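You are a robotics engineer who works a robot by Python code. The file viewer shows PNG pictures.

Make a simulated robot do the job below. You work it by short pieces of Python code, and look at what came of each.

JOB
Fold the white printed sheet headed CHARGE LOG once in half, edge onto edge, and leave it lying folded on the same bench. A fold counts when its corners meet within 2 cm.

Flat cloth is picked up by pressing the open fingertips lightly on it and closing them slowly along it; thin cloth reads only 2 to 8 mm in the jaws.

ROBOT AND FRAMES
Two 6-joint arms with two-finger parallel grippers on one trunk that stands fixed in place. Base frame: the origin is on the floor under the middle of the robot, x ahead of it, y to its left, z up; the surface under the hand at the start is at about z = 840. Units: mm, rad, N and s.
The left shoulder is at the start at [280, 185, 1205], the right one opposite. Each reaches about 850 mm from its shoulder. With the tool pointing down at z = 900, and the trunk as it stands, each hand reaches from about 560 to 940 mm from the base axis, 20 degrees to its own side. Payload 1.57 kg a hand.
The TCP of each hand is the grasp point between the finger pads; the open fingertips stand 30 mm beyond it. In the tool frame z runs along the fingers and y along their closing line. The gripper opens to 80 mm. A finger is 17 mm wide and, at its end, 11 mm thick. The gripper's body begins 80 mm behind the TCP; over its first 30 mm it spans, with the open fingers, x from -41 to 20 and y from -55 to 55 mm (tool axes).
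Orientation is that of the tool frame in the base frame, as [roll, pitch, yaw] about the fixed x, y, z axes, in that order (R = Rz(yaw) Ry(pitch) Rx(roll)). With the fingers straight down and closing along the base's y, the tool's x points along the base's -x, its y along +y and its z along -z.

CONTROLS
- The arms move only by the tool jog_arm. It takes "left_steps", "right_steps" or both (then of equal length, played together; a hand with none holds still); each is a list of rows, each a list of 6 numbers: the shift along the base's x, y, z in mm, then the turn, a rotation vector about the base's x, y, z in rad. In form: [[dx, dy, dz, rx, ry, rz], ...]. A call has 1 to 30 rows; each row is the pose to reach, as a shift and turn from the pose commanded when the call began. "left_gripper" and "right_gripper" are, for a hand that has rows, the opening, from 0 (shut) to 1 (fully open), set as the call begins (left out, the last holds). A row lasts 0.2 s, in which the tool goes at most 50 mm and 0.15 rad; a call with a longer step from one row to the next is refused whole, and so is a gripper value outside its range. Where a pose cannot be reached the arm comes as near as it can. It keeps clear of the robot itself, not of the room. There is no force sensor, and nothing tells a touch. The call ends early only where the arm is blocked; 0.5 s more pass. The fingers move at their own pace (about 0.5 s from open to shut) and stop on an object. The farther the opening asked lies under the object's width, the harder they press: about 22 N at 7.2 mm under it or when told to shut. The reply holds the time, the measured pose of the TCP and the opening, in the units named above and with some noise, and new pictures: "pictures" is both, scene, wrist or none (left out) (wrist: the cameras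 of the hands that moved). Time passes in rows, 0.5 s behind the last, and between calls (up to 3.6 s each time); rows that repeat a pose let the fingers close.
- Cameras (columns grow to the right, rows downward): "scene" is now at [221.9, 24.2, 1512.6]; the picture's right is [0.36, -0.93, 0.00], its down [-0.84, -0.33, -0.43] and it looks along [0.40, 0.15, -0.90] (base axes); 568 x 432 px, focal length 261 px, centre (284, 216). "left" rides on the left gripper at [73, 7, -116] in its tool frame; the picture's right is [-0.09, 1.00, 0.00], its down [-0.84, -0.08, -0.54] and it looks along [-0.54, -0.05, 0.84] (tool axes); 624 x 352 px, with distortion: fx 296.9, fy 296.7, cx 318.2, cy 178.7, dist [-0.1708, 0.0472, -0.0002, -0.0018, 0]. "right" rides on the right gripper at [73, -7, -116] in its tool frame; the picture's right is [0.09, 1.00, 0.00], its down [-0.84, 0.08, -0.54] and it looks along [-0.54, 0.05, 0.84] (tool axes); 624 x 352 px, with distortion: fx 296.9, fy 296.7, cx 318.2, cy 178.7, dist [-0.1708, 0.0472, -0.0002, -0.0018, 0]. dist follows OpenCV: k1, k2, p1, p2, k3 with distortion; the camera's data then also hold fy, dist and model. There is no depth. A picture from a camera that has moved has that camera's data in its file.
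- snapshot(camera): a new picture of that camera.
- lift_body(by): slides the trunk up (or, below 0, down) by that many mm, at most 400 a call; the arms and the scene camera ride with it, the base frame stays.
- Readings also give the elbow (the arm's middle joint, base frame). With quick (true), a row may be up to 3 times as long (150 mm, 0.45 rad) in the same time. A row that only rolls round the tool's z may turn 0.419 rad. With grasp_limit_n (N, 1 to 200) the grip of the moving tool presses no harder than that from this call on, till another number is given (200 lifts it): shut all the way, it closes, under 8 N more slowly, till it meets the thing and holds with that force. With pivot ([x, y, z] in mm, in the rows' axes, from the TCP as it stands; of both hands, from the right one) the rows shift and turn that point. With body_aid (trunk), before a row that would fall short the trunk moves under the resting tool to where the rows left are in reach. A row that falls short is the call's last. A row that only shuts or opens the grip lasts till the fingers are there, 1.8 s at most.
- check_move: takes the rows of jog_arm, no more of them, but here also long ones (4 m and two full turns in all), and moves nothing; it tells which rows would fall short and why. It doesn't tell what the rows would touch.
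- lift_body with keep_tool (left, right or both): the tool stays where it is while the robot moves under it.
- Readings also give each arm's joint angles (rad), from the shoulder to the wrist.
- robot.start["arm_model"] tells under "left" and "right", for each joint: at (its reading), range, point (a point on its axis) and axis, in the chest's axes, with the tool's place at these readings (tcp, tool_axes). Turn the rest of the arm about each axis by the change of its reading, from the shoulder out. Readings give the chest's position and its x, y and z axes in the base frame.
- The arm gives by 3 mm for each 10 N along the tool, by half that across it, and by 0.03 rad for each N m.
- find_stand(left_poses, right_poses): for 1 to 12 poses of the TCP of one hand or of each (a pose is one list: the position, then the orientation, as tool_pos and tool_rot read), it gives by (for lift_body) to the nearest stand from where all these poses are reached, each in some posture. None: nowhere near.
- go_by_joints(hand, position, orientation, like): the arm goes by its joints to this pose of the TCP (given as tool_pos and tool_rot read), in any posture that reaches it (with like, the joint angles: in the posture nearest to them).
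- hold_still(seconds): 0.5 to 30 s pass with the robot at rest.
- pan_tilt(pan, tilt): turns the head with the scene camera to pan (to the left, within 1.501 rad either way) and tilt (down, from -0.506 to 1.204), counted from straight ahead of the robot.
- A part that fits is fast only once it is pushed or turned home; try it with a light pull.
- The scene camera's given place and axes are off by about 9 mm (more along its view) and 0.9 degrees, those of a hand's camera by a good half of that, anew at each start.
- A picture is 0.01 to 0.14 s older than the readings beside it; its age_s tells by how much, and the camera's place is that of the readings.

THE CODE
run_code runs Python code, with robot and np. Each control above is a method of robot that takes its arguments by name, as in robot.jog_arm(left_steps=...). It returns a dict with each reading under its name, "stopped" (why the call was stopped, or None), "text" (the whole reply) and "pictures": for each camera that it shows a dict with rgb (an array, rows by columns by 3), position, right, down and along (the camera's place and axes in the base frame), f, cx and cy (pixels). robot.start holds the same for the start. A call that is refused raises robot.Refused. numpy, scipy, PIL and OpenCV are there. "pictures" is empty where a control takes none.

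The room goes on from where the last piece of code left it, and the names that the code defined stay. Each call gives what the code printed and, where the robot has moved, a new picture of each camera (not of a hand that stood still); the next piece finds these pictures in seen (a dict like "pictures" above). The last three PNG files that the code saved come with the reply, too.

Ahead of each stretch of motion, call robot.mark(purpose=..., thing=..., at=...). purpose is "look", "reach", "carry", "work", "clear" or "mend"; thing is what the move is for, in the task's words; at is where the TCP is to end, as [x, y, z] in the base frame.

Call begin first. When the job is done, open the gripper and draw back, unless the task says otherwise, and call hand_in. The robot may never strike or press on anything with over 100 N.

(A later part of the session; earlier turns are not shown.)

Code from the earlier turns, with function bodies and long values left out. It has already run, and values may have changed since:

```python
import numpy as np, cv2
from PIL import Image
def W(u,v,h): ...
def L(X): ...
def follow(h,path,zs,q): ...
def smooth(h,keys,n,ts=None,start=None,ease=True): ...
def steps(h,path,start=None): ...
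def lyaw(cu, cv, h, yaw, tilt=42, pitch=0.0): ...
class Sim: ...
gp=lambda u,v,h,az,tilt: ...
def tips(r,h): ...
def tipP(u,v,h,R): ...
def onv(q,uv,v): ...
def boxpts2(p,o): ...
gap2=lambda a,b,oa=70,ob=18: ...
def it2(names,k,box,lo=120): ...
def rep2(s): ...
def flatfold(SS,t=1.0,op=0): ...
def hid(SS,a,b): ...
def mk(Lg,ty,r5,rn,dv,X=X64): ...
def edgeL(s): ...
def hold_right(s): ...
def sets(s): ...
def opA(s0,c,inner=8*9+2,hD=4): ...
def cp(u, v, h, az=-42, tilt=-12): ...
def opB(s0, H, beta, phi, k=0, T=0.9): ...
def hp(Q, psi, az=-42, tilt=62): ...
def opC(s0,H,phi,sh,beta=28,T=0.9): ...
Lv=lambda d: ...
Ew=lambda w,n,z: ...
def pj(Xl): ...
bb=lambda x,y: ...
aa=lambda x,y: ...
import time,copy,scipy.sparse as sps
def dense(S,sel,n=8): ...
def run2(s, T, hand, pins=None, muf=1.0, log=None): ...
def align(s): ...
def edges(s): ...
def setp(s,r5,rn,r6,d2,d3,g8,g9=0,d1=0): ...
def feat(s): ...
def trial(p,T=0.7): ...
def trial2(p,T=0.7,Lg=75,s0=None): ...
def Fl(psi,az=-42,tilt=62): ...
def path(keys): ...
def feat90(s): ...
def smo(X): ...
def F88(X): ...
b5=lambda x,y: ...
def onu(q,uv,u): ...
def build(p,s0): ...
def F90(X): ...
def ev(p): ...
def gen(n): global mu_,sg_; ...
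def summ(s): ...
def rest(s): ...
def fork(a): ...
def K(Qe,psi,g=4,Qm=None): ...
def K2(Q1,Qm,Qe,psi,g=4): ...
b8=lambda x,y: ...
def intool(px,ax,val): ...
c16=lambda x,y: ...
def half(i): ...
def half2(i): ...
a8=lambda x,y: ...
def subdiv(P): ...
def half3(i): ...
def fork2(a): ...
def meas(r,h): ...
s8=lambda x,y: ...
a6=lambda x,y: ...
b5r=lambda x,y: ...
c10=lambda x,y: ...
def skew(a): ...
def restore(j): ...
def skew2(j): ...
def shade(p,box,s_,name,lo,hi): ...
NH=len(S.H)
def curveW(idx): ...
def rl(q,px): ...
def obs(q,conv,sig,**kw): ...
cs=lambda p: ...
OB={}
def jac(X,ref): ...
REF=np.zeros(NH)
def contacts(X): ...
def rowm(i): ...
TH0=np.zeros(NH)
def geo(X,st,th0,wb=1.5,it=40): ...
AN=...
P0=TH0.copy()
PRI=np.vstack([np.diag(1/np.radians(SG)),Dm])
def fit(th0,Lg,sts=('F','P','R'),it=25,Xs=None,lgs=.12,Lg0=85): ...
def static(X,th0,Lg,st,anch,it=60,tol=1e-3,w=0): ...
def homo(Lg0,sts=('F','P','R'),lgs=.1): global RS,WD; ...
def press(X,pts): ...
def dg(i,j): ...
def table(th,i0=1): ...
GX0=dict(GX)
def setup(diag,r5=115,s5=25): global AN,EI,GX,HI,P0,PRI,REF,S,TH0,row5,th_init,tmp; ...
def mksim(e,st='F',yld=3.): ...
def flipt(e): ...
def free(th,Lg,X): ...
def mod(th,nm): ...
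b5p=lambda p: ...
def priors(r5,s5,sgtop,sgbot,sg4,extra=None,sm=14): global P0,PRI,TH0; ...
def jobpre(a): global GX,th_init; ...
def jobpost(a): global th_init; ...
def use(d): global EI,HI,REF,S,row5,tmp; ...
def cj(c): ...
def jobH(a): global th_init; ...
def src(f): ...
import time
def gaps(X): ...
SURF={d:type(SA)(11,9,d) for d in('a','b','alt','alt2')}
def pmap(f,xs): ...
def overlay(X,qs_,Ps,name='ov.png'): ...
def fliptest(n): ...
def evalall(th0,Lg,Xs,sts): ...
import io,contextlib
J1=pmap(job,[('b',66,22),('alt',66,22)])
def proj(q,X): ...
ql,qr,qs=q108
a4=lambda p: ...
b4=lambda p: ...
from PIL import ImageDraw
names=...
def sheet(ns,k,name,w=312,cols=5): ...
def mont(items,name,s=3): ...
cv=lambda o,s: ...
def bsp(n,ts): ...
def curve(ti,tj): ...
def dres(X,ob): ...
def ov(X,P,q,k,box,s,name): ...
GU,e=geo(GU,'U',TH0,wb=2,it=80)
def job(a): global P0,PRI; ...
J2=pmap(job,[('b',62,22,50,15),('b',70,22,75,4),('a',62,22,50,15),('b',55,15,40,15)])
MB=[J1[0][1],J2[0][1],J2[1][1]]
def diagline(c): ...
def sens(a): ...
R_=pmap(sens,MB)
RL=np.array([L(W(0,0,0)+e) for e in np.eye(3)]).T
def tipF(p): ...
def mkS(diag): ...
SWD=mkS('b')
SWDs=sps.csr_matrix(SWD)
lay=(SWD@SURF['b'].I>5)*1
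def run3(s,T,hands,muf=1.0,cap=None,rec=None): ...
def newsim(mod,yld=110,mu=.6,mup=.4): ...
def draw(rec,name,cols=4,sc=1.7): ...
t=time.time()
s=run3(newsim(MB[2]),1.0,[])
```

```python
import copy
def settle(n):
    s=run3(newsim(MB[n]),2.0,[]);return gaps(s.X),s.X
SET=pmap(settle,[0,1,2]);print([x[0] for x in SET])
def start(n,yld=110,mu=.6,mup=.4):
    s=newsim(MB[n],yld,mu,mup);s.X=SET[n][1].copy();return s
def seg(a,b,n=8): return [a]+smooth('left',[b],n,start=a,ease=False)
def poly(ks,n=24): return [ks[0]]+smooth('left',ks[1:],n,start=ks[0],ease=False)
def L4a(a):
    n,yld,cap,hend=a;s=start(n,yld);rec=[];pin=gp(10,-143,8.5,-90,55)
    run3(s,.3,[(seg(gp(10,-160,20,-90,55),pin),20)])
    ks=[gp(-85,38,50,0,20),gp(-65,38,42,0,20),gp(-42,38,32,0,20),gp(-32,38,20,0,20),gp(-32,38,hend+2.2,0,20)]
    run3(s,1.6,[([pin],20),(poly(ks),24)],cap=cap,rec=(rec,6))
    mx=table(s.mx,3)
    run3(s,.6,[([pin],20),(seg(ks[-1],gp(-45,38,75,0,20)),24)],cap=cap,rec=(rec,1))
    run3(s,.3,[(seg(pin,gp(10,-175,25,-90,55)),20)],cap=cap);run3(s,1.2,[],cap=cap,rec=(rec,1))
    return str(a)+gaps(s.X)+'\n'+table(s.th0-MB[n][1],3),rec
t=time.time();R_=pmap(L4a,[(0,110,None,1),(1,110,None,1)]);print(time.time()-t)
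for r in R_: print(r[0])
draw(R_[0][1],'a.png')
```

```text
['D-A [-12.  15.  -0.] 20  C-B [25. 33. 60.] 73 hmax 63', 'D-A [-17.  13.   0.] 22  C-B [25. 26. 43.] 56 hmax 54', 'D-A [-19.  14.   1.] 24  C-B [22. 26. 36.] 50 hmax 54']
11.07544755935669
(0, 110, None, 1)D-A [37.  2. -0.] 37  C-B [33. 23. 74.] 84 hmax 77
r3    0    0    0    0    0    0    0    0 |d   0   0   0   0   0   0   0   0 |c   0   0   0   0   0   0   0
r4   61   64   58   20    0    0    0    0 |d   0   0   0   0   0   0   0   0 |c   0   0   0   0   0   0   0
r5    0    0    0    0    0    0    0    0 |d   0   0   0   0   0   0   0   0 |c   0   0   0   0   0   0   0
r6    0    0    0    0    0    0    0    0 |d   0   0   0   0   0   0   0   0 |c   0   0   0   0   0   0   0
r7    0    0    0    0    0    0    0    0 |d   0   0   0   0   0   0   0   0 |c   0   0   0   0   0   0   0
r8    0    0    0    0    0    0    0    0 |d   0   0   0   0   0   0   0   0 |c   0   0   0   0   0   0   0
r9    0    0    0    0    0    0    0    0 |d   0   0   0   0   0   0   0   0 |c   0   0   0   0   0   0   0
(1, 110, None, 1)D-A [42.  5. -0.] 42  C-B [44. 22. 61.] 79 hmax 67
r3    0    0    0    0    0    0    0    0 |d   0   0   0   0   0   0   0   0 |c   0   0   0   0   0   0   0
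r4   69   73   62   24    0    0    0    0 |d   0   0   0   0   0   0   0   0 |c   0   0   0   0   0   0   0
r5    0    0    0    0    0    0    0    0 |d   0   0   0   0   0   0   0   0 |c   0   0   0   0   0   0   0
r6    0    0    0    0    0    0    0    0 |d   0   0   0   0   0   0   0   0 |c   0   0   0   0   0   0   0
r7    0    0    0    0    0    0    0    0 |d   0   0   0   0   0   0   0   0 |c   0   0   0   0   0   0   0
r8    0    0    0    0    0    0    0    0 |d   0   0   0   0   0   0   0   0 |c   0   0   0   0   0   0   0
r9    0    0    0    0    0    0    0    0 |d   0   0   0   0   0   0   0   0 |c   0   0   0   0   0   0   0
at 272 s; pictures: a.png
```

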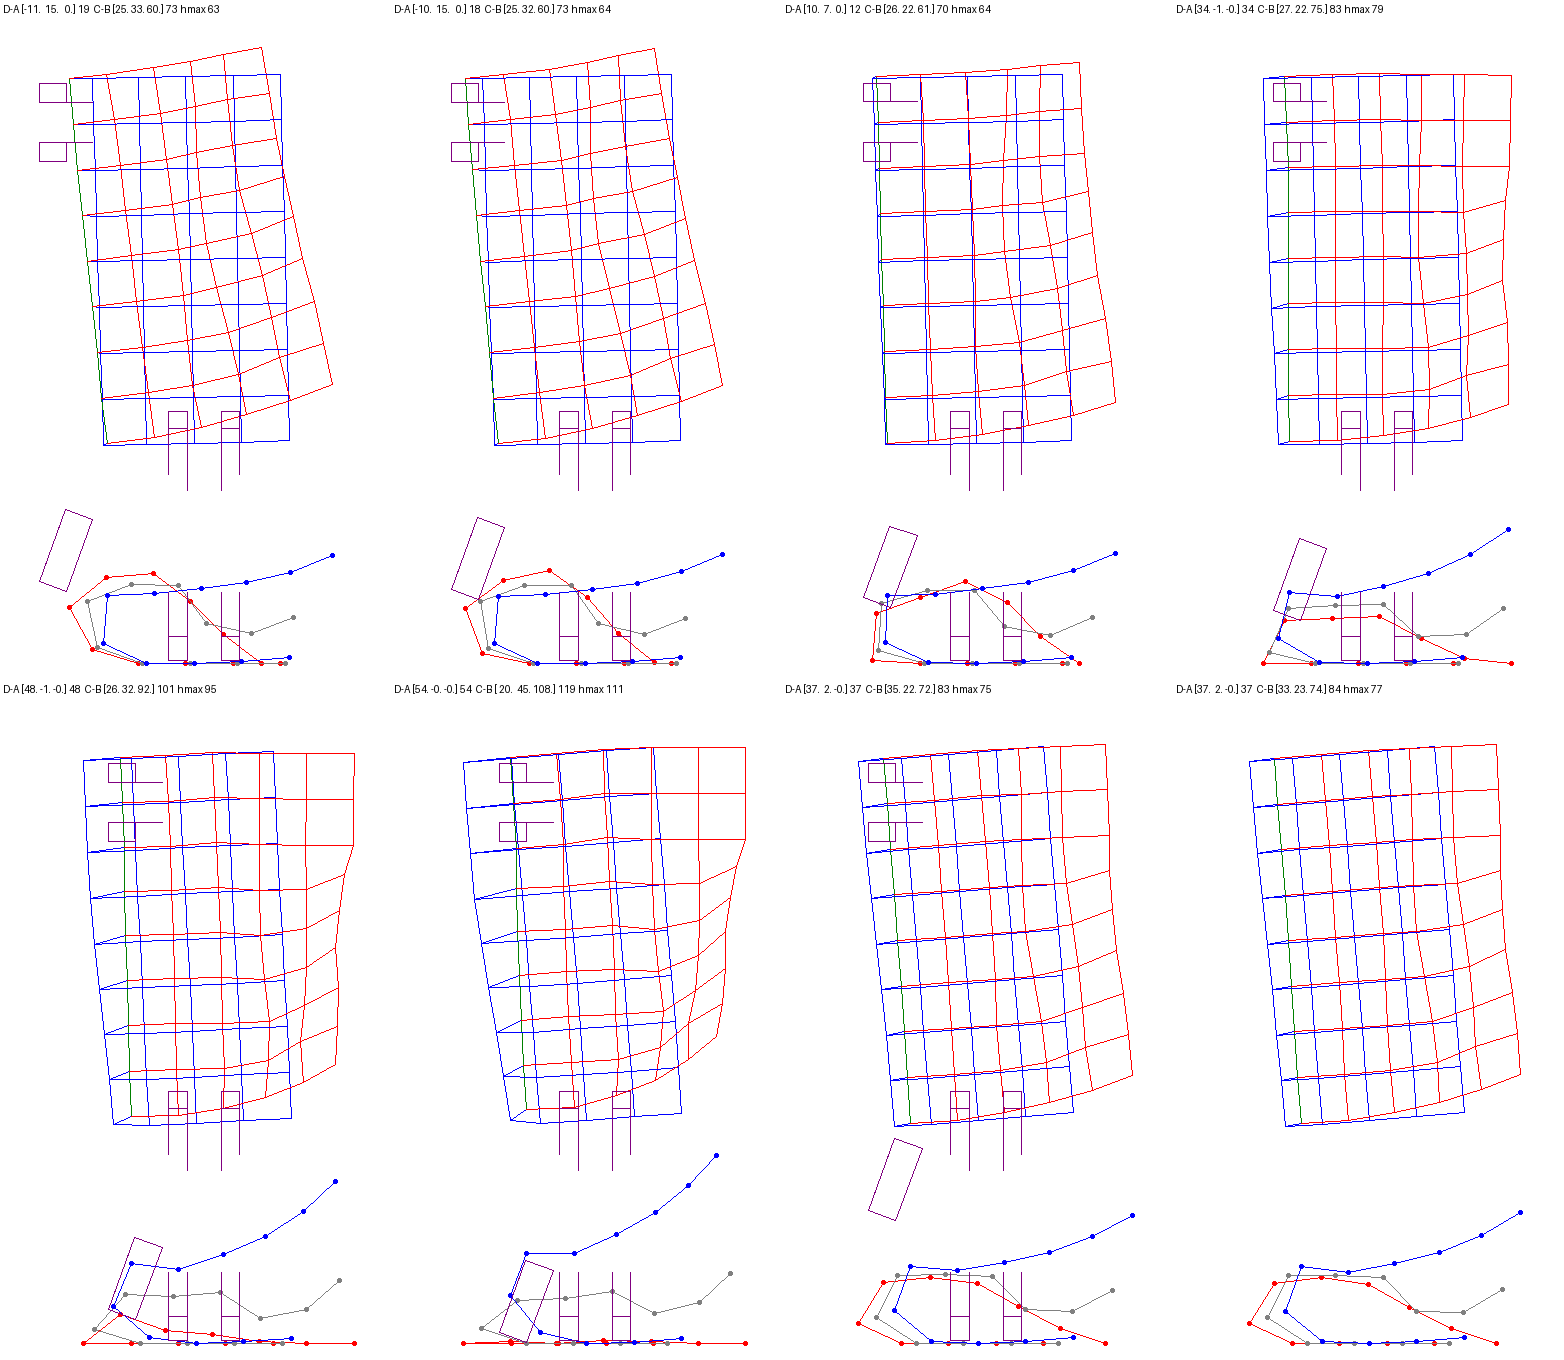

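```python
def at_(X,i,j):
    w=np.zeros((11,9));i0,j0=min(int(i),9),min(int(j),7);a,b=i-i0,j-j0
    w[i0:i0+2,j0:j0+2]=np.outer([1-a,a],[1-b,b]);return w.ravel()@X
def gpc(u,v,h,az,tilt=0):  # centred on the tips
    a=np.radians(az);return gp(u+6*np.cos(a),v+6*np.sin(a),h,az,tilt)
def startU(n,yld=110,mu=.6,mup=.4):
    s=newsim(MB[n],yld,mu,mup);s.X=GU.copy();s.X[:,2]=np.maximum(s.X[:,2],0);return s
def pleat(a):
    n,yld,cap,(i,j),o0,o1,hz=a;s=start(n,yld);rec=[];k=(o0/2+5)/38.8
    p1,p2=at_(s.X,i-k,j-k),at_(s.X,i+k,j+k);c=(p1+p2)/2;az=np.degrees(np.arctan2(*(p2-p1)[1::-1]))+90
    up=gpc(c[0],c[1],max(p1[2],p2[2])+5,az);dn=gpc(c[0],c[1],hz,az)
    run3(s,.7,[(seg(up,dn),o0)],cap=cap,rec=(rec,2))
    run3(s,1.0,[([dn,dn],[o0,o1])],cap=cap,rec=(rec,3));mx=table(s.prev,5)
    run3(s,.6,[(seg(dn,gpc(c[0],c[1],70,az)),np.linspace(o1,o1+25,9))],cap=cap,rec=(rec,2))
    run3(s,1.5,[],cap=cap,rec=(rec,1))
    return str(a)+gaps(s.X)+'\n'+mx+'\nset\n'+table(s.th0-MB[n][1],5),rec
t=time.time();R_=pmap(pleat,[(2,110,None,(8.5,4.5),39,8,1.6),(2,110,None,(8.5,6.5),39,8,1.6),(1,110,None,(8.5,4.5),39,8,1.6),(1,110,None,(8.5,5.5),76,8,1.6)]);print(time.time()-t)
for r in R_: print(r[0])
draw(R_[0][1],'a.png');draw(R_[1][1],'b.png')
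```

```text
23.991047382354736
(2, 110, None, (8.5, 4.5), 39, 8, 1.6)D-A [-19.  14.   1.] 24  C-B [22. 26. 37.] 50 hmax 54
r5   81   94  102  108  113  109  118  125 |d  18  13  15  16   3  28  27 -11 |c -13 -10 -11 -11  -2 -21 -19
r6   29   22   18   15   22   25    0  -14 |d   4  10  12  13  33  -9 -31  20 |c  -5  -6  -8 -18  -7   5  -5
r7   61   59   58   54   37   26   32   19 |d   7  10   7   7 -24 -22   2 -26 |c  -3  -5  -2   3   4  -1   8
r8    7    4   -9  -21  -30  -27  -30  -23 |d   5 -11 -11 -36 -17  -3 -17  29 |c   1   8  11  12  -1   1   2
r9  -16  -21  -25  -25  -15   -7   -4   -8 |d -19 -17 -36  -4   9 -11  23  -2 |c   7  12  11   3  -9  -2   6
set
r5    0    0    0    0    0    0    0    0 |d   0   0   0   0   0   0   0   0 |c   0   0   0   0   0   0   0
r6    0    0    0    0    0    0    0    0 |d   0   0   0   0   0   0   0   0 |c   0   0   0   0   0   0   0
r7    0    0    0    0    0    0    0    0 |d   0   0   0   0   0   0   0   0 |c   0   0   0   0   0   0   0
r8    0    0    0    0    0    0    0    0 |d   0   0   0   0   0   0   0   0 |c   0   0   0   0   0   0   0
r9    0    0    0    0    0    0    0    0 |d   0   0   0   0   0   0   0   0 |c   0   0   0   0   0   0   0
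(2, 110, None, (8.5, 6.5), 39, 8, 1.6)D-A [-19.  14.   1.] 24  C-B [23. 26. 37.] 50 hmax 54
r5   80   92   99  103  106  101  110  120 |d  18  13  15  14   1  28  31  -6 |c -13 -10 -10  -9  -1 -19 -22
r6   27   20   16   14   21   21   -5  -14 |d   2   9  11  12  28  -6 -18  23 |c  -5  -6  -7 -17  -2   8 -13
r7   58   57   59   57   46   37   41   26 |d   8  12   9  12 -20 -12   1 -32 |c  -4  -7  -5  -3   7   3   3
r8    8    6   -5  -18  -29  -28  -28  -17 |d  10  -7  -7 -37 -11   2 -16  12 |c  -2   5   9  11   6   2  -8
r9  -10  -16  -19  -23  -22  -18  -12  -10 |d -15 -11 -43  -9   8  -6  15  -2 |c   4   8  14  10   1  -5 -10
set
r5    0    0    0    0    0    0    0    0 |d   0   0   0   0   0   0   0   0 |c   0   0   0   0   0   0   0
r6    0    0    0    0    0    0    0    0 |d   0   0   0   0   0   0   0   0 |c   0   0   0   0   0   0   0
r7    0    0    0    0    0    0    0    0 |d   0   0   0   0   0   0   0   0 |c   0   0   0   0   0   0   0
r8    0    0    0    0    0    0    0    0 |d   0   0   0   0   0   0   0   0 |c   0   0   0   0   0   0   0
r9    0    0    0    0    0    0    0    0 |d   0   0   0   0   0   0   0   0 |c   0   0   0   0   0   0   0
(1, 110, None, (8.5, 4.5), 39, 8, 1.6)D-A [-22.  14.  -0.] 26  C-B [23. 27. 43.] 55 hmax 54
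r5   72   78   82   86   90   93   97  100 |d  14  12  12  13  13  16  18  16 |c -10  -9  -8  -9  -9 -11 -12
r6   51   42   40   39   39   37   27   10 |d  -1   8  12  13  13   3  -8 -10 |c   0  -5  -7  -9  -7  -1   5
r7   37   32   33   33   26   19   12   11 |d   1  13  13   3  -8 -17 -12 -12 |c   5  -6  -7  -1   1   6   6
r8   13   -3   -8  -19  -31  -32  -32  -31 |d -10   6 -14 -25 -18 -11 -11  16 |c  22  -2   5  12   2   6   4
r9   -5   -8  -21  -32  -21    0    4   -5 |d   2 -34 -43  -2  18  -5   3  -9 |c  25  13  19   0 -19   1  14
set
r5    0    0    0    0    0    0    0    0 |d   0   0   0   0   0   0   0   0 |c   0   0   0   0   0   0   0
r6    0    0    0    0    0    0    0    0 |d   0   0   0   0   0   0   0   0 |c   0   0   0   0   0   0   0
r7    0    0    0    0    0    0    0    0 |d   0   0   0   0   0   0   0   0 |c   0   0   0   0   0   0   0
r8    0    0    0    0    0    0    0    0 |d   0   0   0   0   0   0   0   0 |c   0   0   0   0   0   0   0
r9    0    0    0    0    0    0    0    0 |d   0   0   0   0   0   0   0   0 |c   0   0   0   0   0   0   0
(1, 110, None, (8.5, 5.5), 76, 8, 1.6)D-A [ 7.  6. -0.] 9  C-B [33. 17. 44.] 58 hmax 57
r5   73   73   77   84   95  106  110  116 |d   0   4   8  15  11   2   5   4 |c   1  -3  -7 -12 -10  -2  -4
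r6   35   17   12    6    2    6   -5  -19 |d -21   1   7   5   7 -11 -15 -17 |c  18   2   0  -7 -14  10  10
r7    6    6    7    5  -10  -24  -16   -6 |d   0   9   2 -16 -29  -3  -2  -9 |c  19   1   1  10  -2   1   0
r8   -4  -11   -9  -14   -8   -8  -18  -21 |d  -2   4 -23 -20  -3 -16 -13  15 |c  26   0   7   3  -2  11   3
r9   -8   -4   -7  -17  -20    0    6   -2 |d  10 -29 -35  -7  13  -4   3 -10 |c  22   4  19   7 -22   5  11
set
r5    0    0    0    0    0    0    0    0 |d   0   0   0   0   0   0   0   0 |c   0   0   0   0   0   0   0
r6    0    0    0    0    0    0    0    0 |d   0   0   0   0   0   0   0   0 |c   0   0   0   0   0   0   0
r7    0    0    0    0    0    0    0    0 |d   0   0   0   0   0   0   0   0 |c   0   0   0   0   0   0   0
r8    0    0    0    0    0    0    0    0 |d   0   0   0   0   0   0   0   0 |c   0   0   0   0   0   0   0
r9    0    0    0    0    0    0    0    0 |d   0   0   0   0   0   0   0   0 |c   0   0   0   0   0   0   0
at 272 s; pictures: a.png, b.png
```

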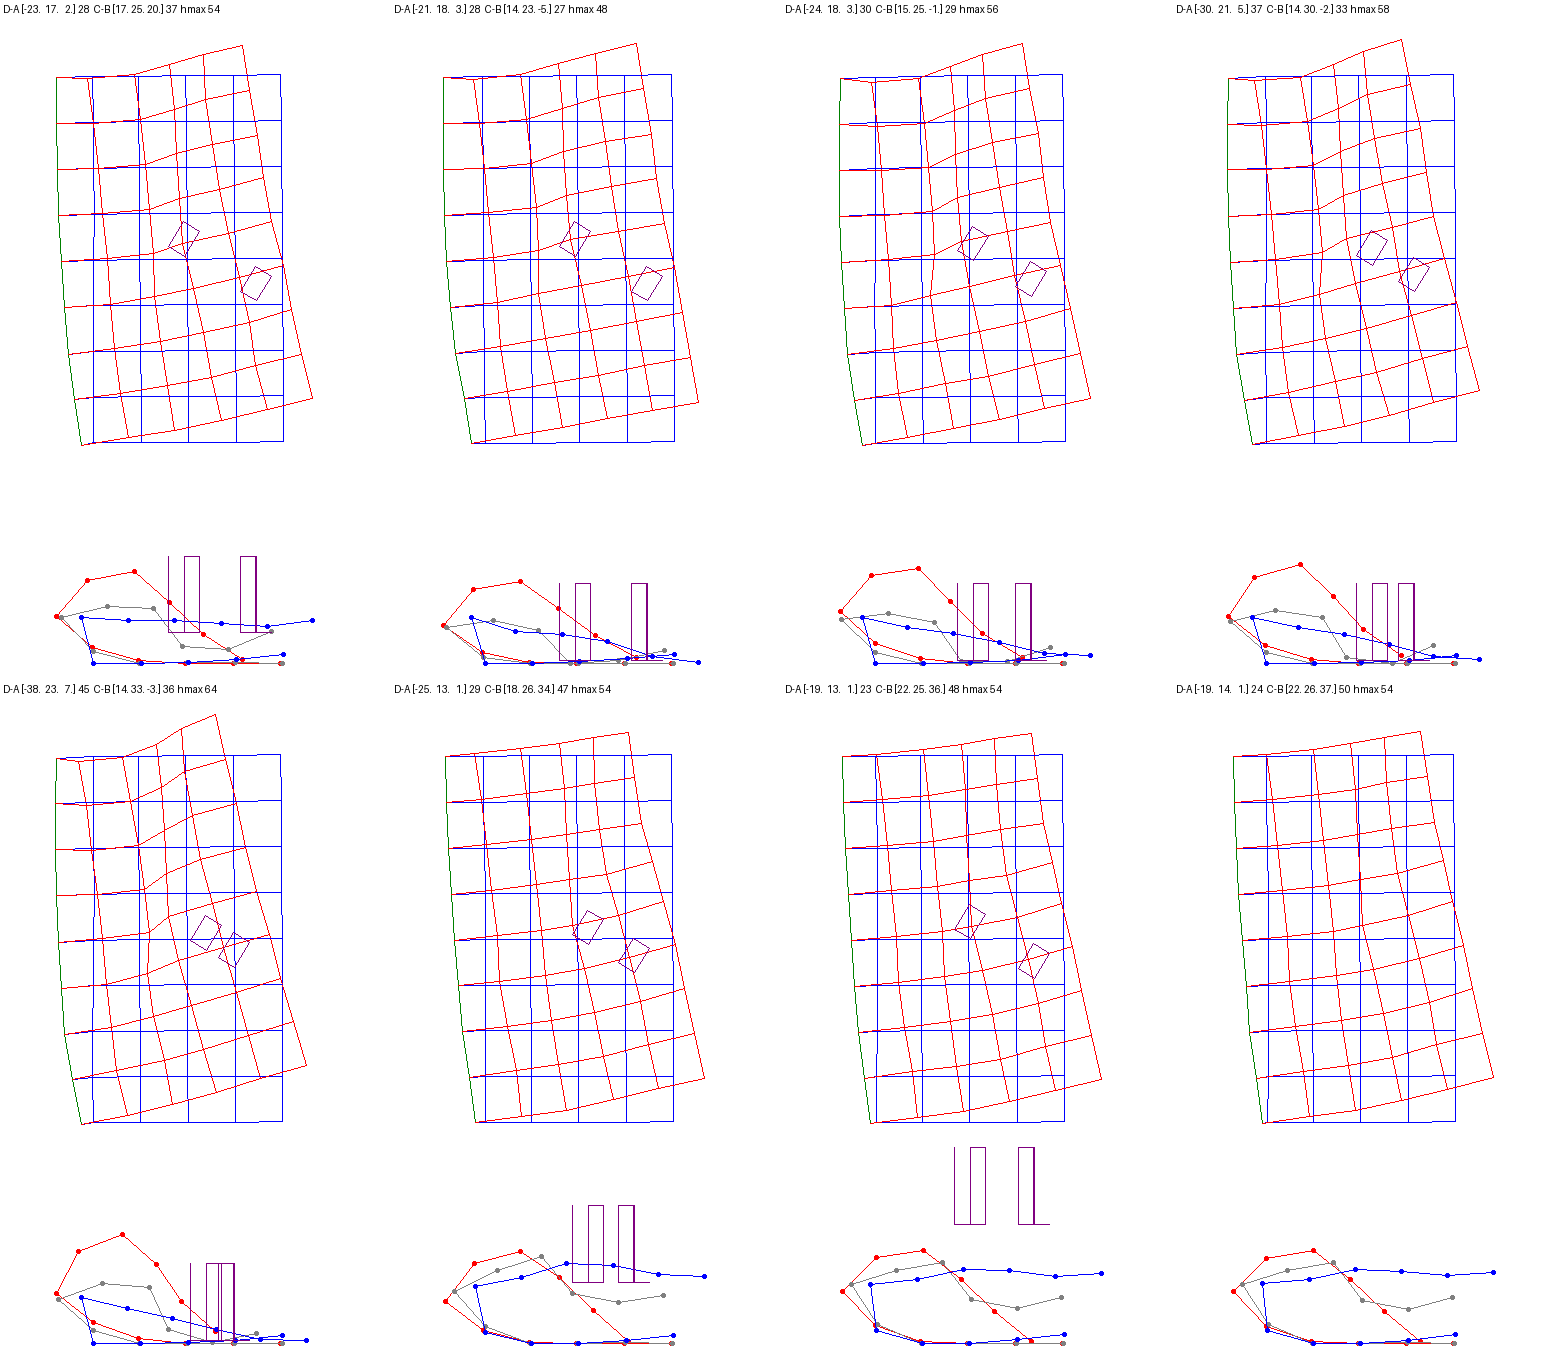

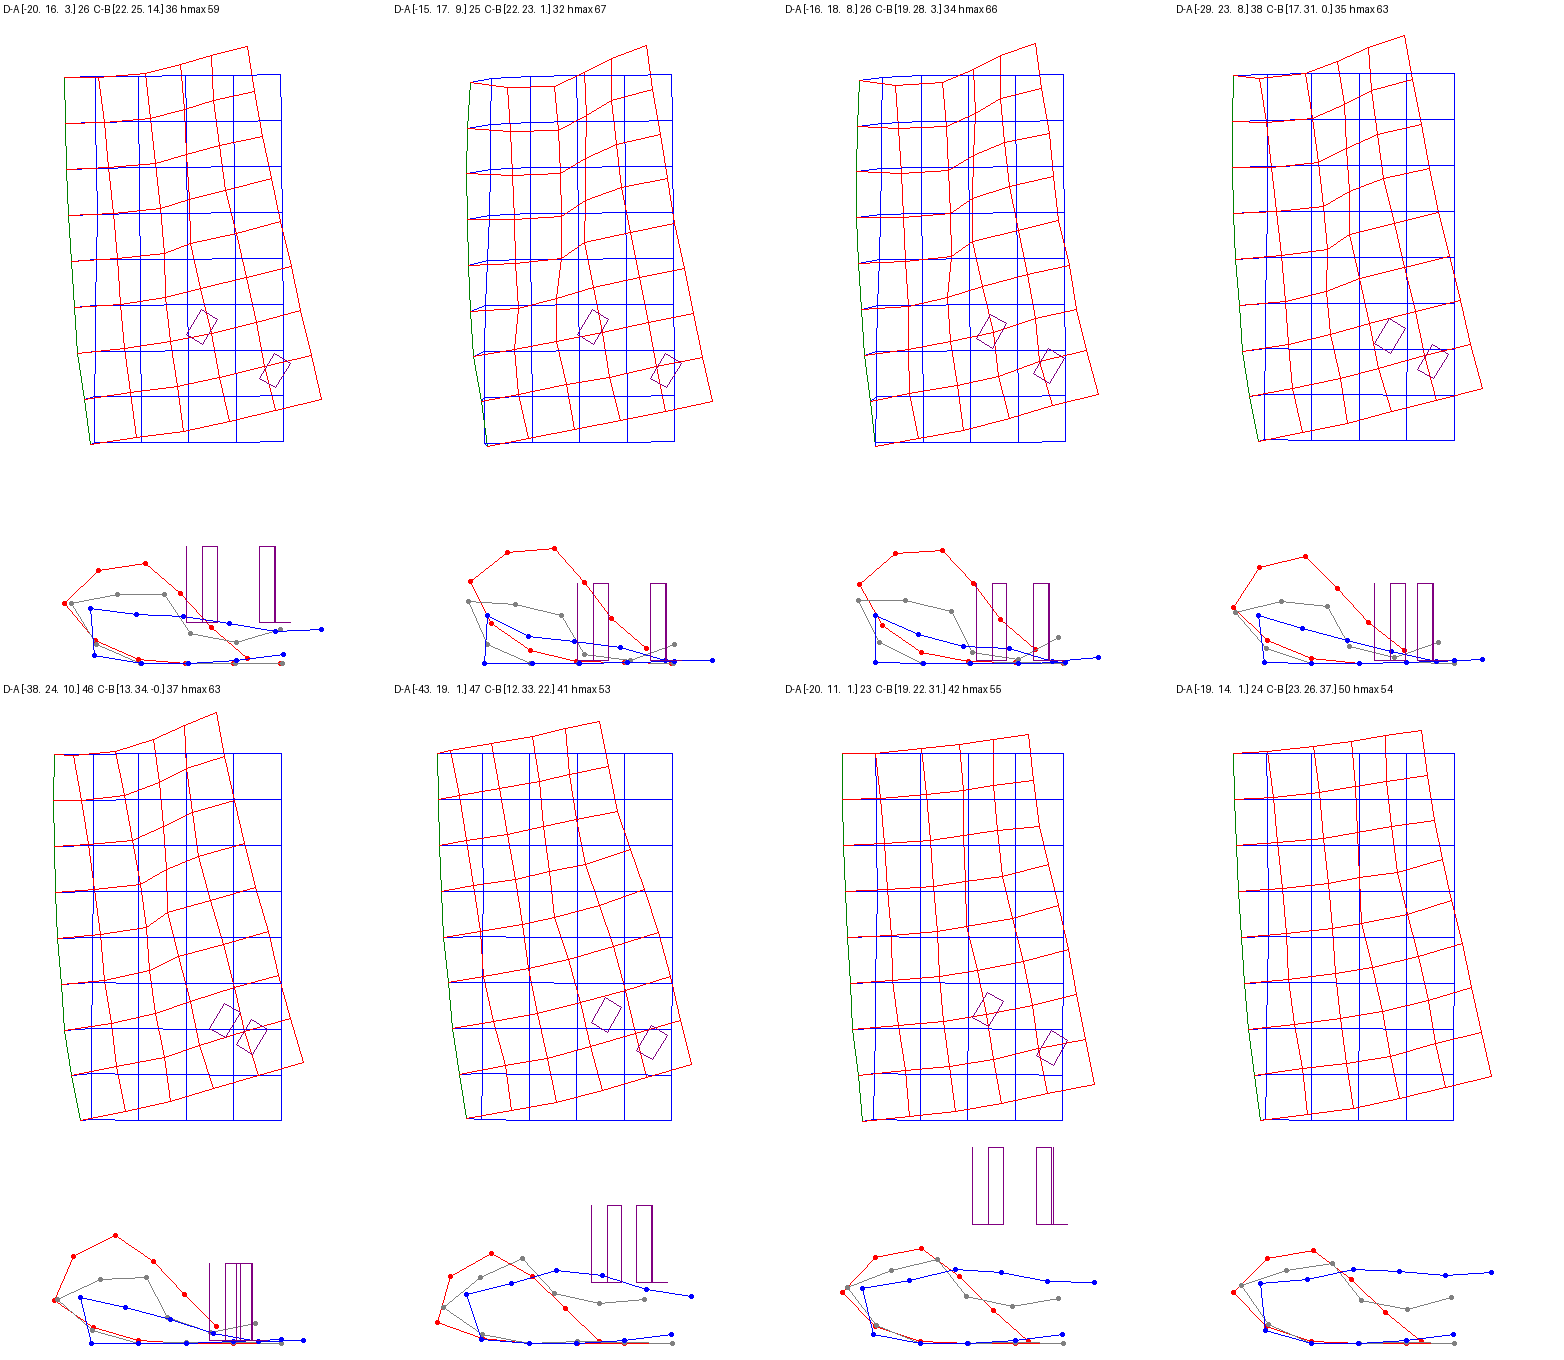

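```python
sheet(names[:35],'right','a.png');sheet(names[35:70],'right','b.png');sheet(names[70:],'right','c.png')
```

```text
at 272 s; pictures: a.png, b.png, c.png
```

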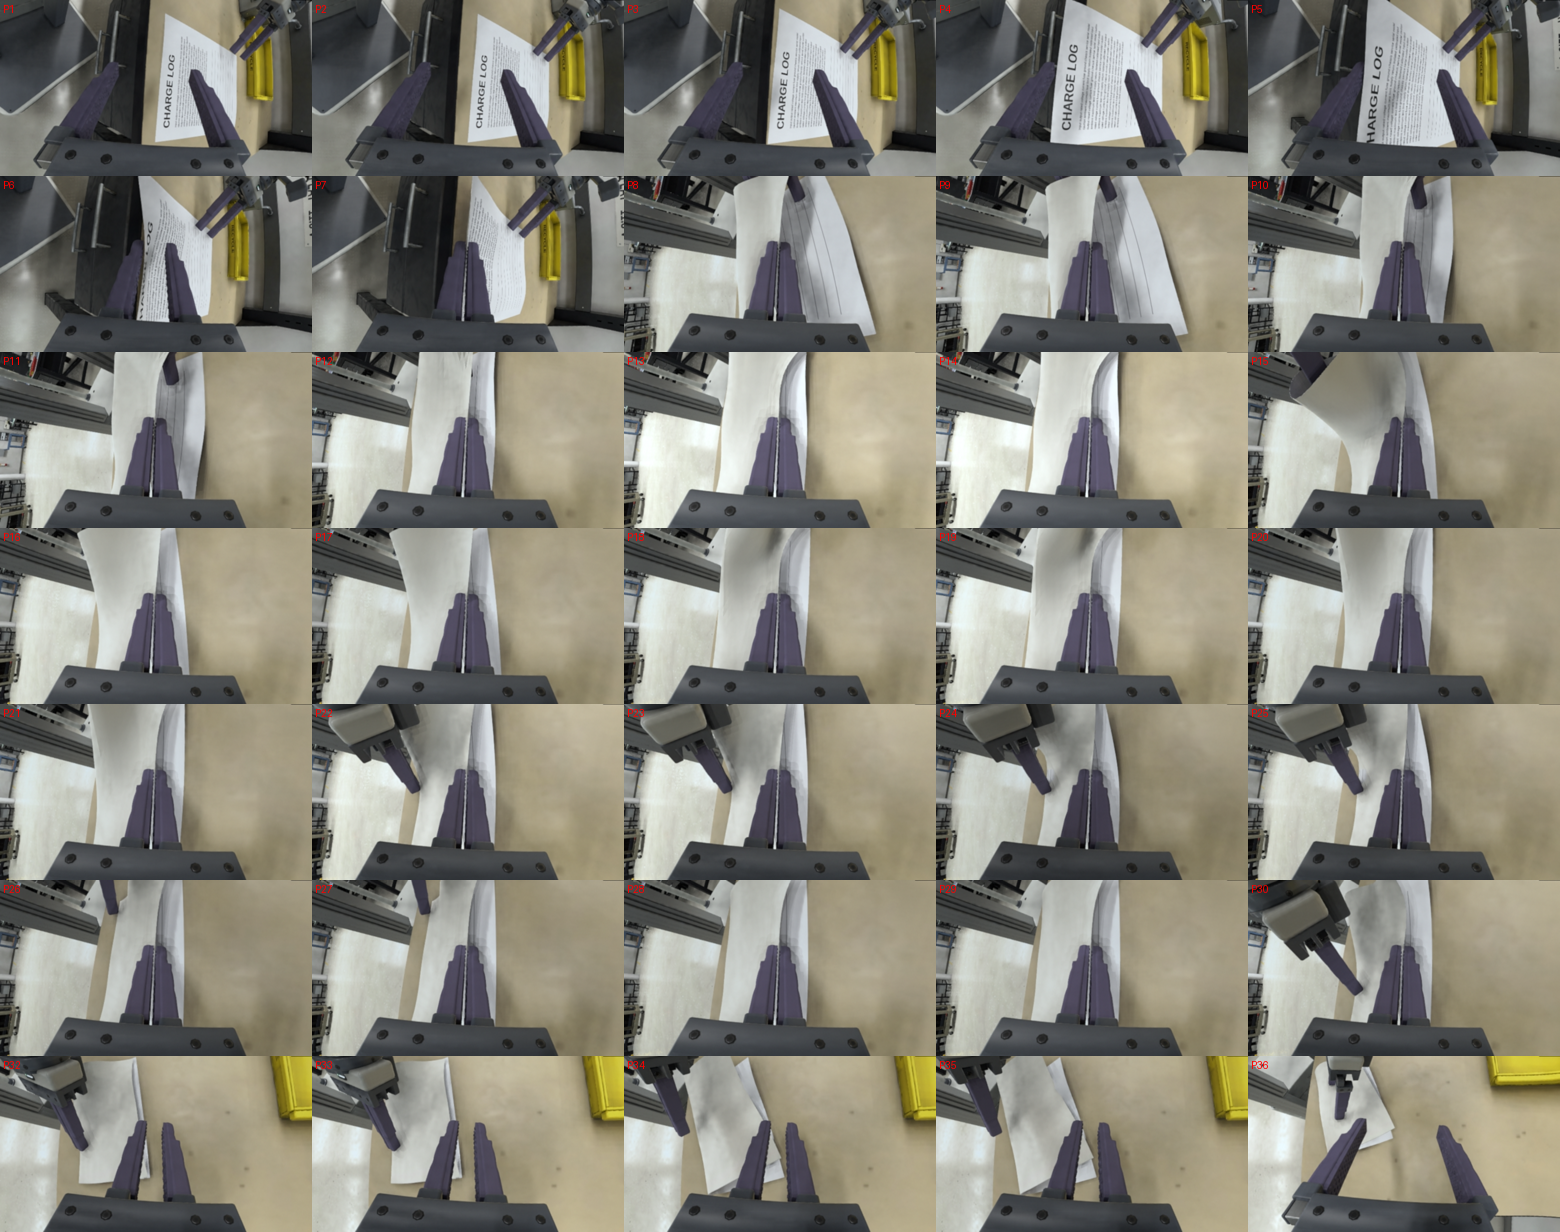

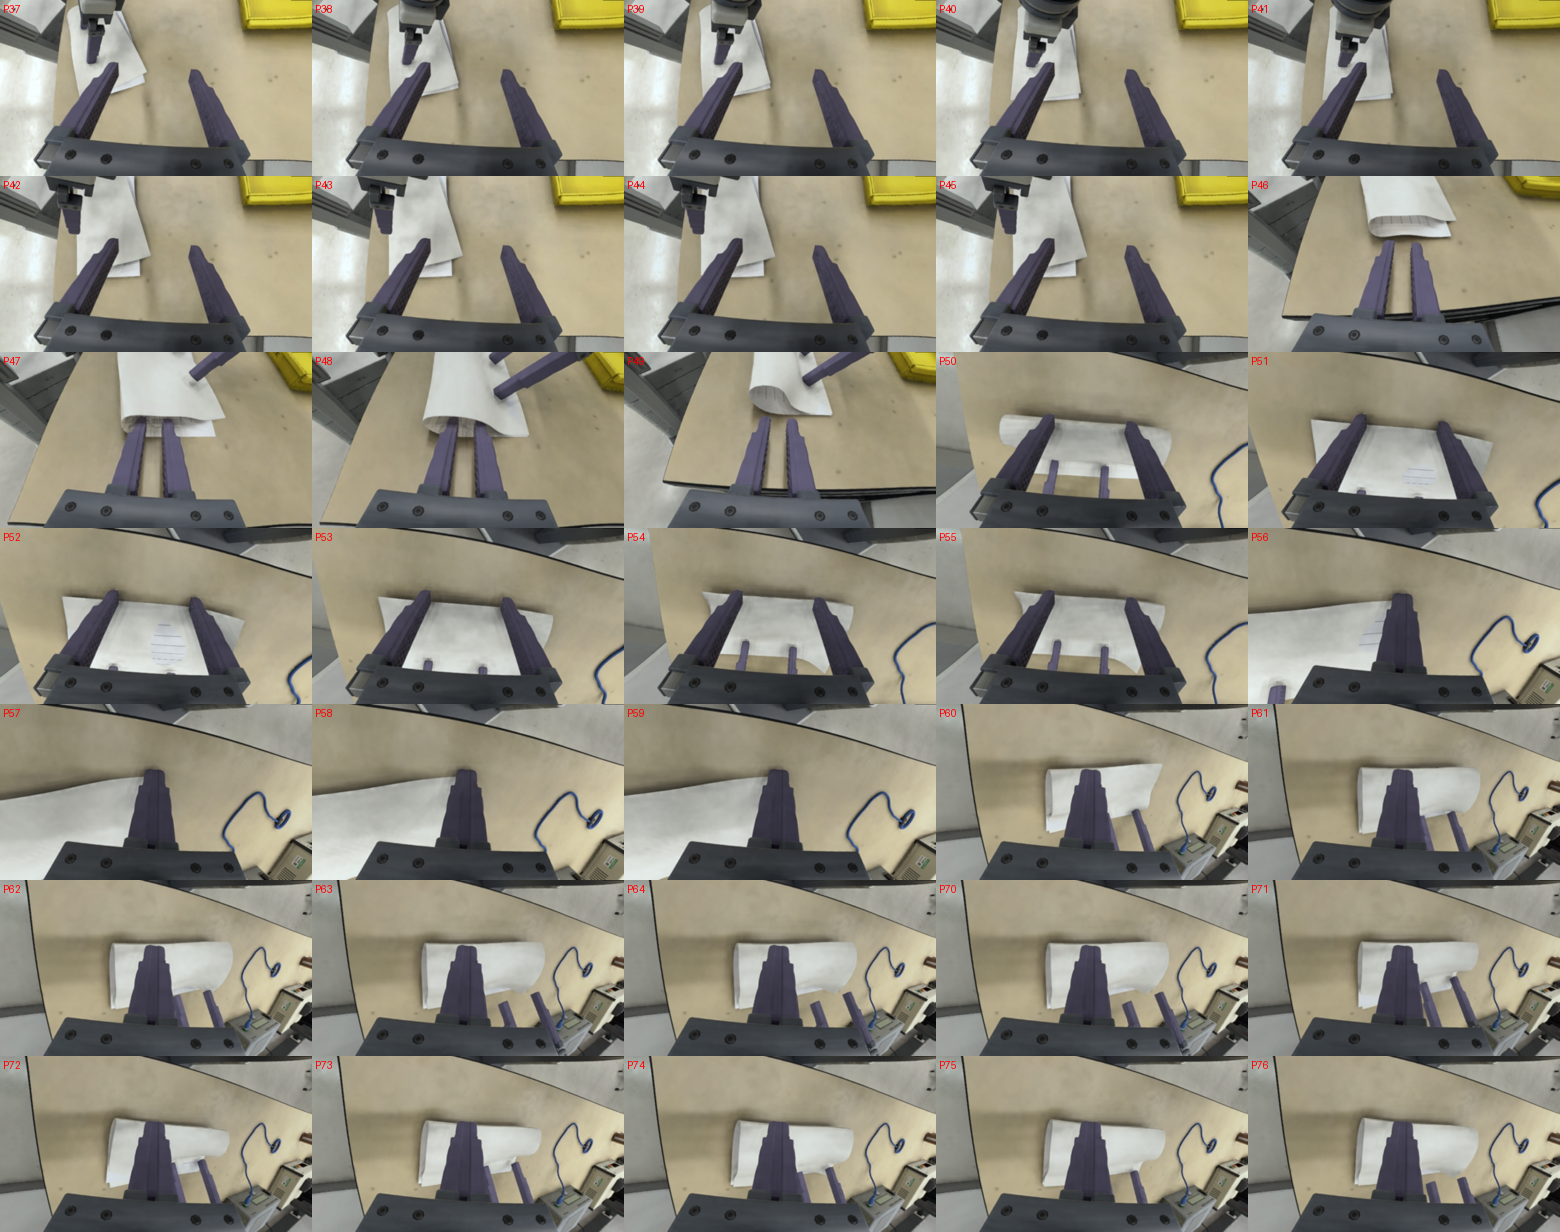

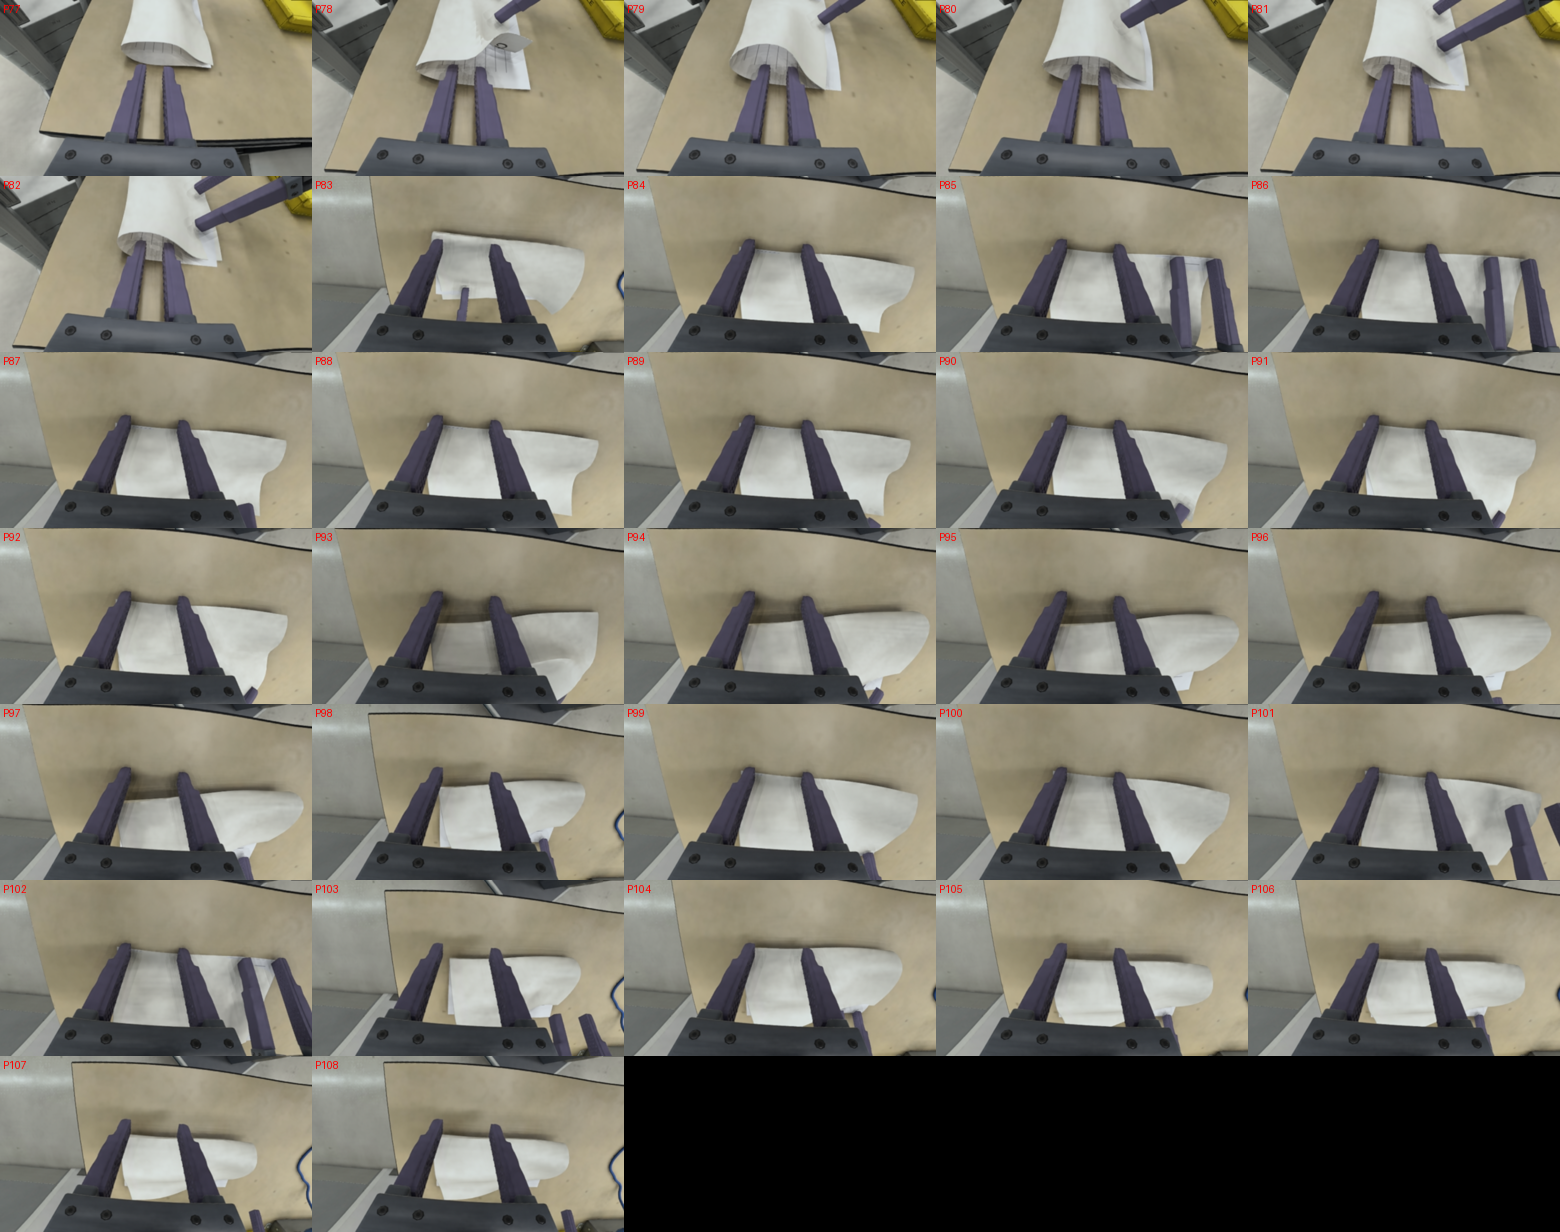

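```python
def pleat(a):
    n,yld,cap,(i,j),o0,o1,hz=a;s=start(n,yld);rec=[];k=(o0/2+5)/38.8
    if cap: s.yld=None
    p1,p2=at_(s.X,i-k,j-k),at_(s.X,i+k,j+k);c=(p1+p2)/2;az=np.degrees(np.arctan2(*(p2-p1)[1::-1]))+90
    up=gpc(c[0],c[1],max(p1[2],p2[2])+5,az);dn=gpc(c[0],c[1],hz,az)
    run3(s,.7,[(seg(up,dn),o0)],cap=cap,rec=(rec,1),muf=1.3);mx=''
    for oa,ob in((o0,50),(50,35),(35,20),(20,o1)):
        run3(s,.3,[([dn,dn],[oa,ob])],cap=cap,rec=(rec,1),muf=1.3);d=np.degrees(s.prev)
        mx+='o%d '%ob+' | '.join('L%d '%(10+c_)+' '.join('%d'%x for x in d[diagline(c_)]) for c_ in range(1,8))+'\n'
    run3(s,.6,[(seg(dn,gpc(c[0],c[1],70,az)),np.linspace(o1,o1+25,9))],cap=cap,rec=(rec,2))
    run3(s,1.5,[],cap=cap,rec=(rec,1))
    return str(a)+gaps(s.X)+'\n'+mx+'set\n'+table(s.th0-MB[n][1],5),rec
t=time.time();R_=pmap(pleat,[(2,110,None,(8.5,5.5),78,8,.6),(1,110,None,(8.5,5.5),78,8,.6),(2,110,None,(8.5,5.5),78,8,.2),(1,110,None,(8,6),78,8,.2)]);print(time.time()-t)
for r in R_: print(r[0])
draw(R_[0][1],'a.png');draw(R_[2][1],'b.png')
```

```text
41.89424180984497
(2, 110, None, (8.5, 5.5), 78, 8, 0.6)D-A [-19.  10.   0.] 21  C-B [ 6. 29. -5.] 31 hmax 53
o50 L11 17 6 -30 -20 -6 | L12 1 -51 -57 -55 -45 | L13 -15 -34 9 13 0 | L14 22 80 88 62 | L15 -24 -15 25 | L16 12 -33 | L17 -2
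o35 L11 16 0 -30 -17 -5 | L12 -6 -67 -67 -71 -52 | L13 -21 -37 6 12 -4 | L14 28 101 124 91 | L15 -19 -13 36 | L16 6 -51 | L17 -2
o20 L11 15 -3 -29 -18 -7 | L12 -15 -82 -73 -83 -56 | L13 -28 -40 4 8 -4 | L14 35 118 160 126 | L15 -18 -17 32 | L16 10 -62 | L17 -7
o8 L11 16 -1 -25 -25 -19 | L12 -13 -75 -70 -104 -73 | L13 -30 -49 -13 -8 -18 | L14 44 142 194 171 | L15 -20 -27 20 | L16 0 -70 | L17 -5
set
r5    0    0    0    0    0    0    0    0 |d   0   0   0   0   0   0   0   0 |c   0   0   0   0   0   0   0
r6    0    0    0    0    0    0    0    0 |d   0   0   0   0   0   0   0   0 |c   0   0   0   0   0   0   0
r7    0    0    0    0    0    0    0    0 |d   0   0   0   0   0   0  23   0 |c   0   0   0   0   0   0   0
r8    0    0    0    0    0    0    0    0 |d   0   0   0   0   0  90   0   0 |c   0   0   0   0   0   0   0
r9    0    0    0    0    0    0    0    0 |d   0   0   0   0  62   0   0   0 |c   0   0   0   0   0   0   0
(1, 110, None, (8.5, 5.5), 78, 8, 0.6)D-A [-17.   7.   0.] 18  C-B [15. 19. 11.] 27 hmax 54
o50 L11 3 2 -25 -24 -28 | L12 8 -5 -11 -33 -42 | L13 -6 -11 -27 -29 -6 | L14 -18 38 100 46 | L15 -2 -37 17 | L16 21 0 | L17 -8
o35 L11 11 4 -17 -25 -34 | L12 7 -11 -31 -36 -49 | L13 -7 -13 -42 -54 -24 | L14 -17 40 114 68 | L15 -1 -39 17 | L16 18 -4 | L17 -9
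o20 L11 10 6 -15 -24 -31 | L12 8 -5 -30 -49 -46 | L13 -11 -15 -54 -41 -6 | L14 -21 45 132 148 | L15 0 -46 -71 | L16 13 -2 | L17 -9
o8 L11 19 12 -5 -21 -27 | L12 16 6 -27 -35 -48 | L13 -11 -22 -79 -72 -43 | L14 -23 48 147 173 | L15 -4 -55 -66 | L16 18 0 | L17 -10
set
r5    0    0    0    0    0    0    0    0 |d   0   0   0   0   0   0   0   0 |c   0   0   0   0   0   0   0
r6    0    0    0    0    0    0    0    0 |d   0   0   0   0   0   0   0   0 |c   0   0   0   0   0   0   0
r7    0    0    0    0    0    0    0    0 |d   0   0   0   0   0   0   0   0 |c   0   0   0   0   0   0   0
r8    0    0    0    0    0    0    0    0 |d   0   0   0   0   0  60   0   0 |c   0   0   0   0   0   0   0
r9    0    0    0    0    0    0    0    0 |d   0   0   0   0  67   0   0   0 |c   0   0   0   0   0   0   0
(2, 110, None, (8.5, 5.5), 78, 8, 0.2)D-A [-20.  10.   0.] 22  C-B [ 7. 29. -5.] 30 hmax 53
o50 L11 17 6 -30 -18 -5 | L12 1 -51 -54 -53 -44 | L13 -15 -34 10 13 0 | L14 21 81 87 60 | L15 -24 -13 25 | L16 13 -34 | L17 -2
o35 L11 16 0 -30 -16 -5 | L12 -6 -67 -68 -71 -52 | L13 -21 -38 9 14 -3 | L14 28 102 124 88 | L15 -21 -15 34 | L16 10 -48 | L17 -2
o20 L11 15 -3 -29 -17 -7 | L12 -16 -84 -74 -83 -54 | L13 -29 -40 7 9 -2 | L14 34 119 159 120 | L15 -20 -17 33 | L16 16 -61 | L17 -6
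o8 L11 15 -3 -26 -22 -17 | L12 -17 -83 -71 -102 -71 | L13 -33 -48 -7 -8 -18 | L14 43 140 190 165 | L15 -22 -24 21 | L16 13 -71 | L17 -4
set
r5    0    0    0    0    0    0    0    0 |d   0   0   0   0   0   0   0   0 |c   0   0   0   0   0   0   0
r6    0    0    0    0    0    0    0    0 |d   0   0   0   0   0   0   0   0 |c   0   0   0   0   0   0   0
r7    0    0    0    0    0    0    0    0 |d   0   0   0   0   0   0  22   0 |c   0   0   0   0   0   0   0
r8    0    0    0    0    0    0    0    0 |d   0   0   0   0   0  88   0   0 |c   0   0   0   0   0   0   0
r9    0    0    0    0    0    0    0    0 |d   0   0   0   0  57   0   0   0 |c   0   0   0   0   0   0   0
(1, 110, None, (8, 6), 78, 8, 0.2)D-A [-18.   8.   0.] 19  C-B [15. 20.  9.] 27 hmax 54
o50 L11 12 3 -20 -26 -27 | L12 13 -9 -27 -30 -41 | L13 4 -21 -45 -37 -12 | L14 -17 6 60 49 | L15 15 43 42 | L16 -2 -42 | L17 -10
o35 L11 13 5 -19 -25 -30 | L12 12 -12 -31 -31 -41 | L13 -3 -30 -67 -61 -33 | L14 -20 11 83 75 | L15 27 68 62 | L16 0 -61 | L17 -9
o20 L11 18 3 -20 -25 -30 | L12 22 -21 -30 -32 -44 | L13 -12 -86 -85 -84 -53 | L14 -18 70 99 100 | L15 64 90 90 | L16 -59 -86 | L17 -9
o8 L11 19 2 -21 -25 -34 | L12 27 -24 -26 -40 -61 | L13 -19 -107 -86 -116 -77 | L14 -25 88 129 144 | L15 86 68 81 | L16 -76 -80 | L17 -9
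set
r5    0    0    0    0    0    0    0    0 |d   0   0   0   0   0   0   0   0 |c   0   0   0   0   0   0   0
r6    0    0    0    0    0    0    0    0 |d   0   0   0   0   0   0   0   0 |c   0   0   0   0   0   0   0
r7    0    0    0    0    0    0    0    0 |d   0   0   0   0   0   0   4   2 |c   0   0   0   0   0   0   0
r8    0    0    0    0    0    0    0    0 |d   0   0   0   0   0  84   8   0 |c   0   0   0   0   0   0   0
r9    0    0    0    0    0    0    0    0 |d   0   0   0   0  46   0   0   0 |c   0   0   0   0   0   0   0
at 272 s; pictures: a.png, b.png
```

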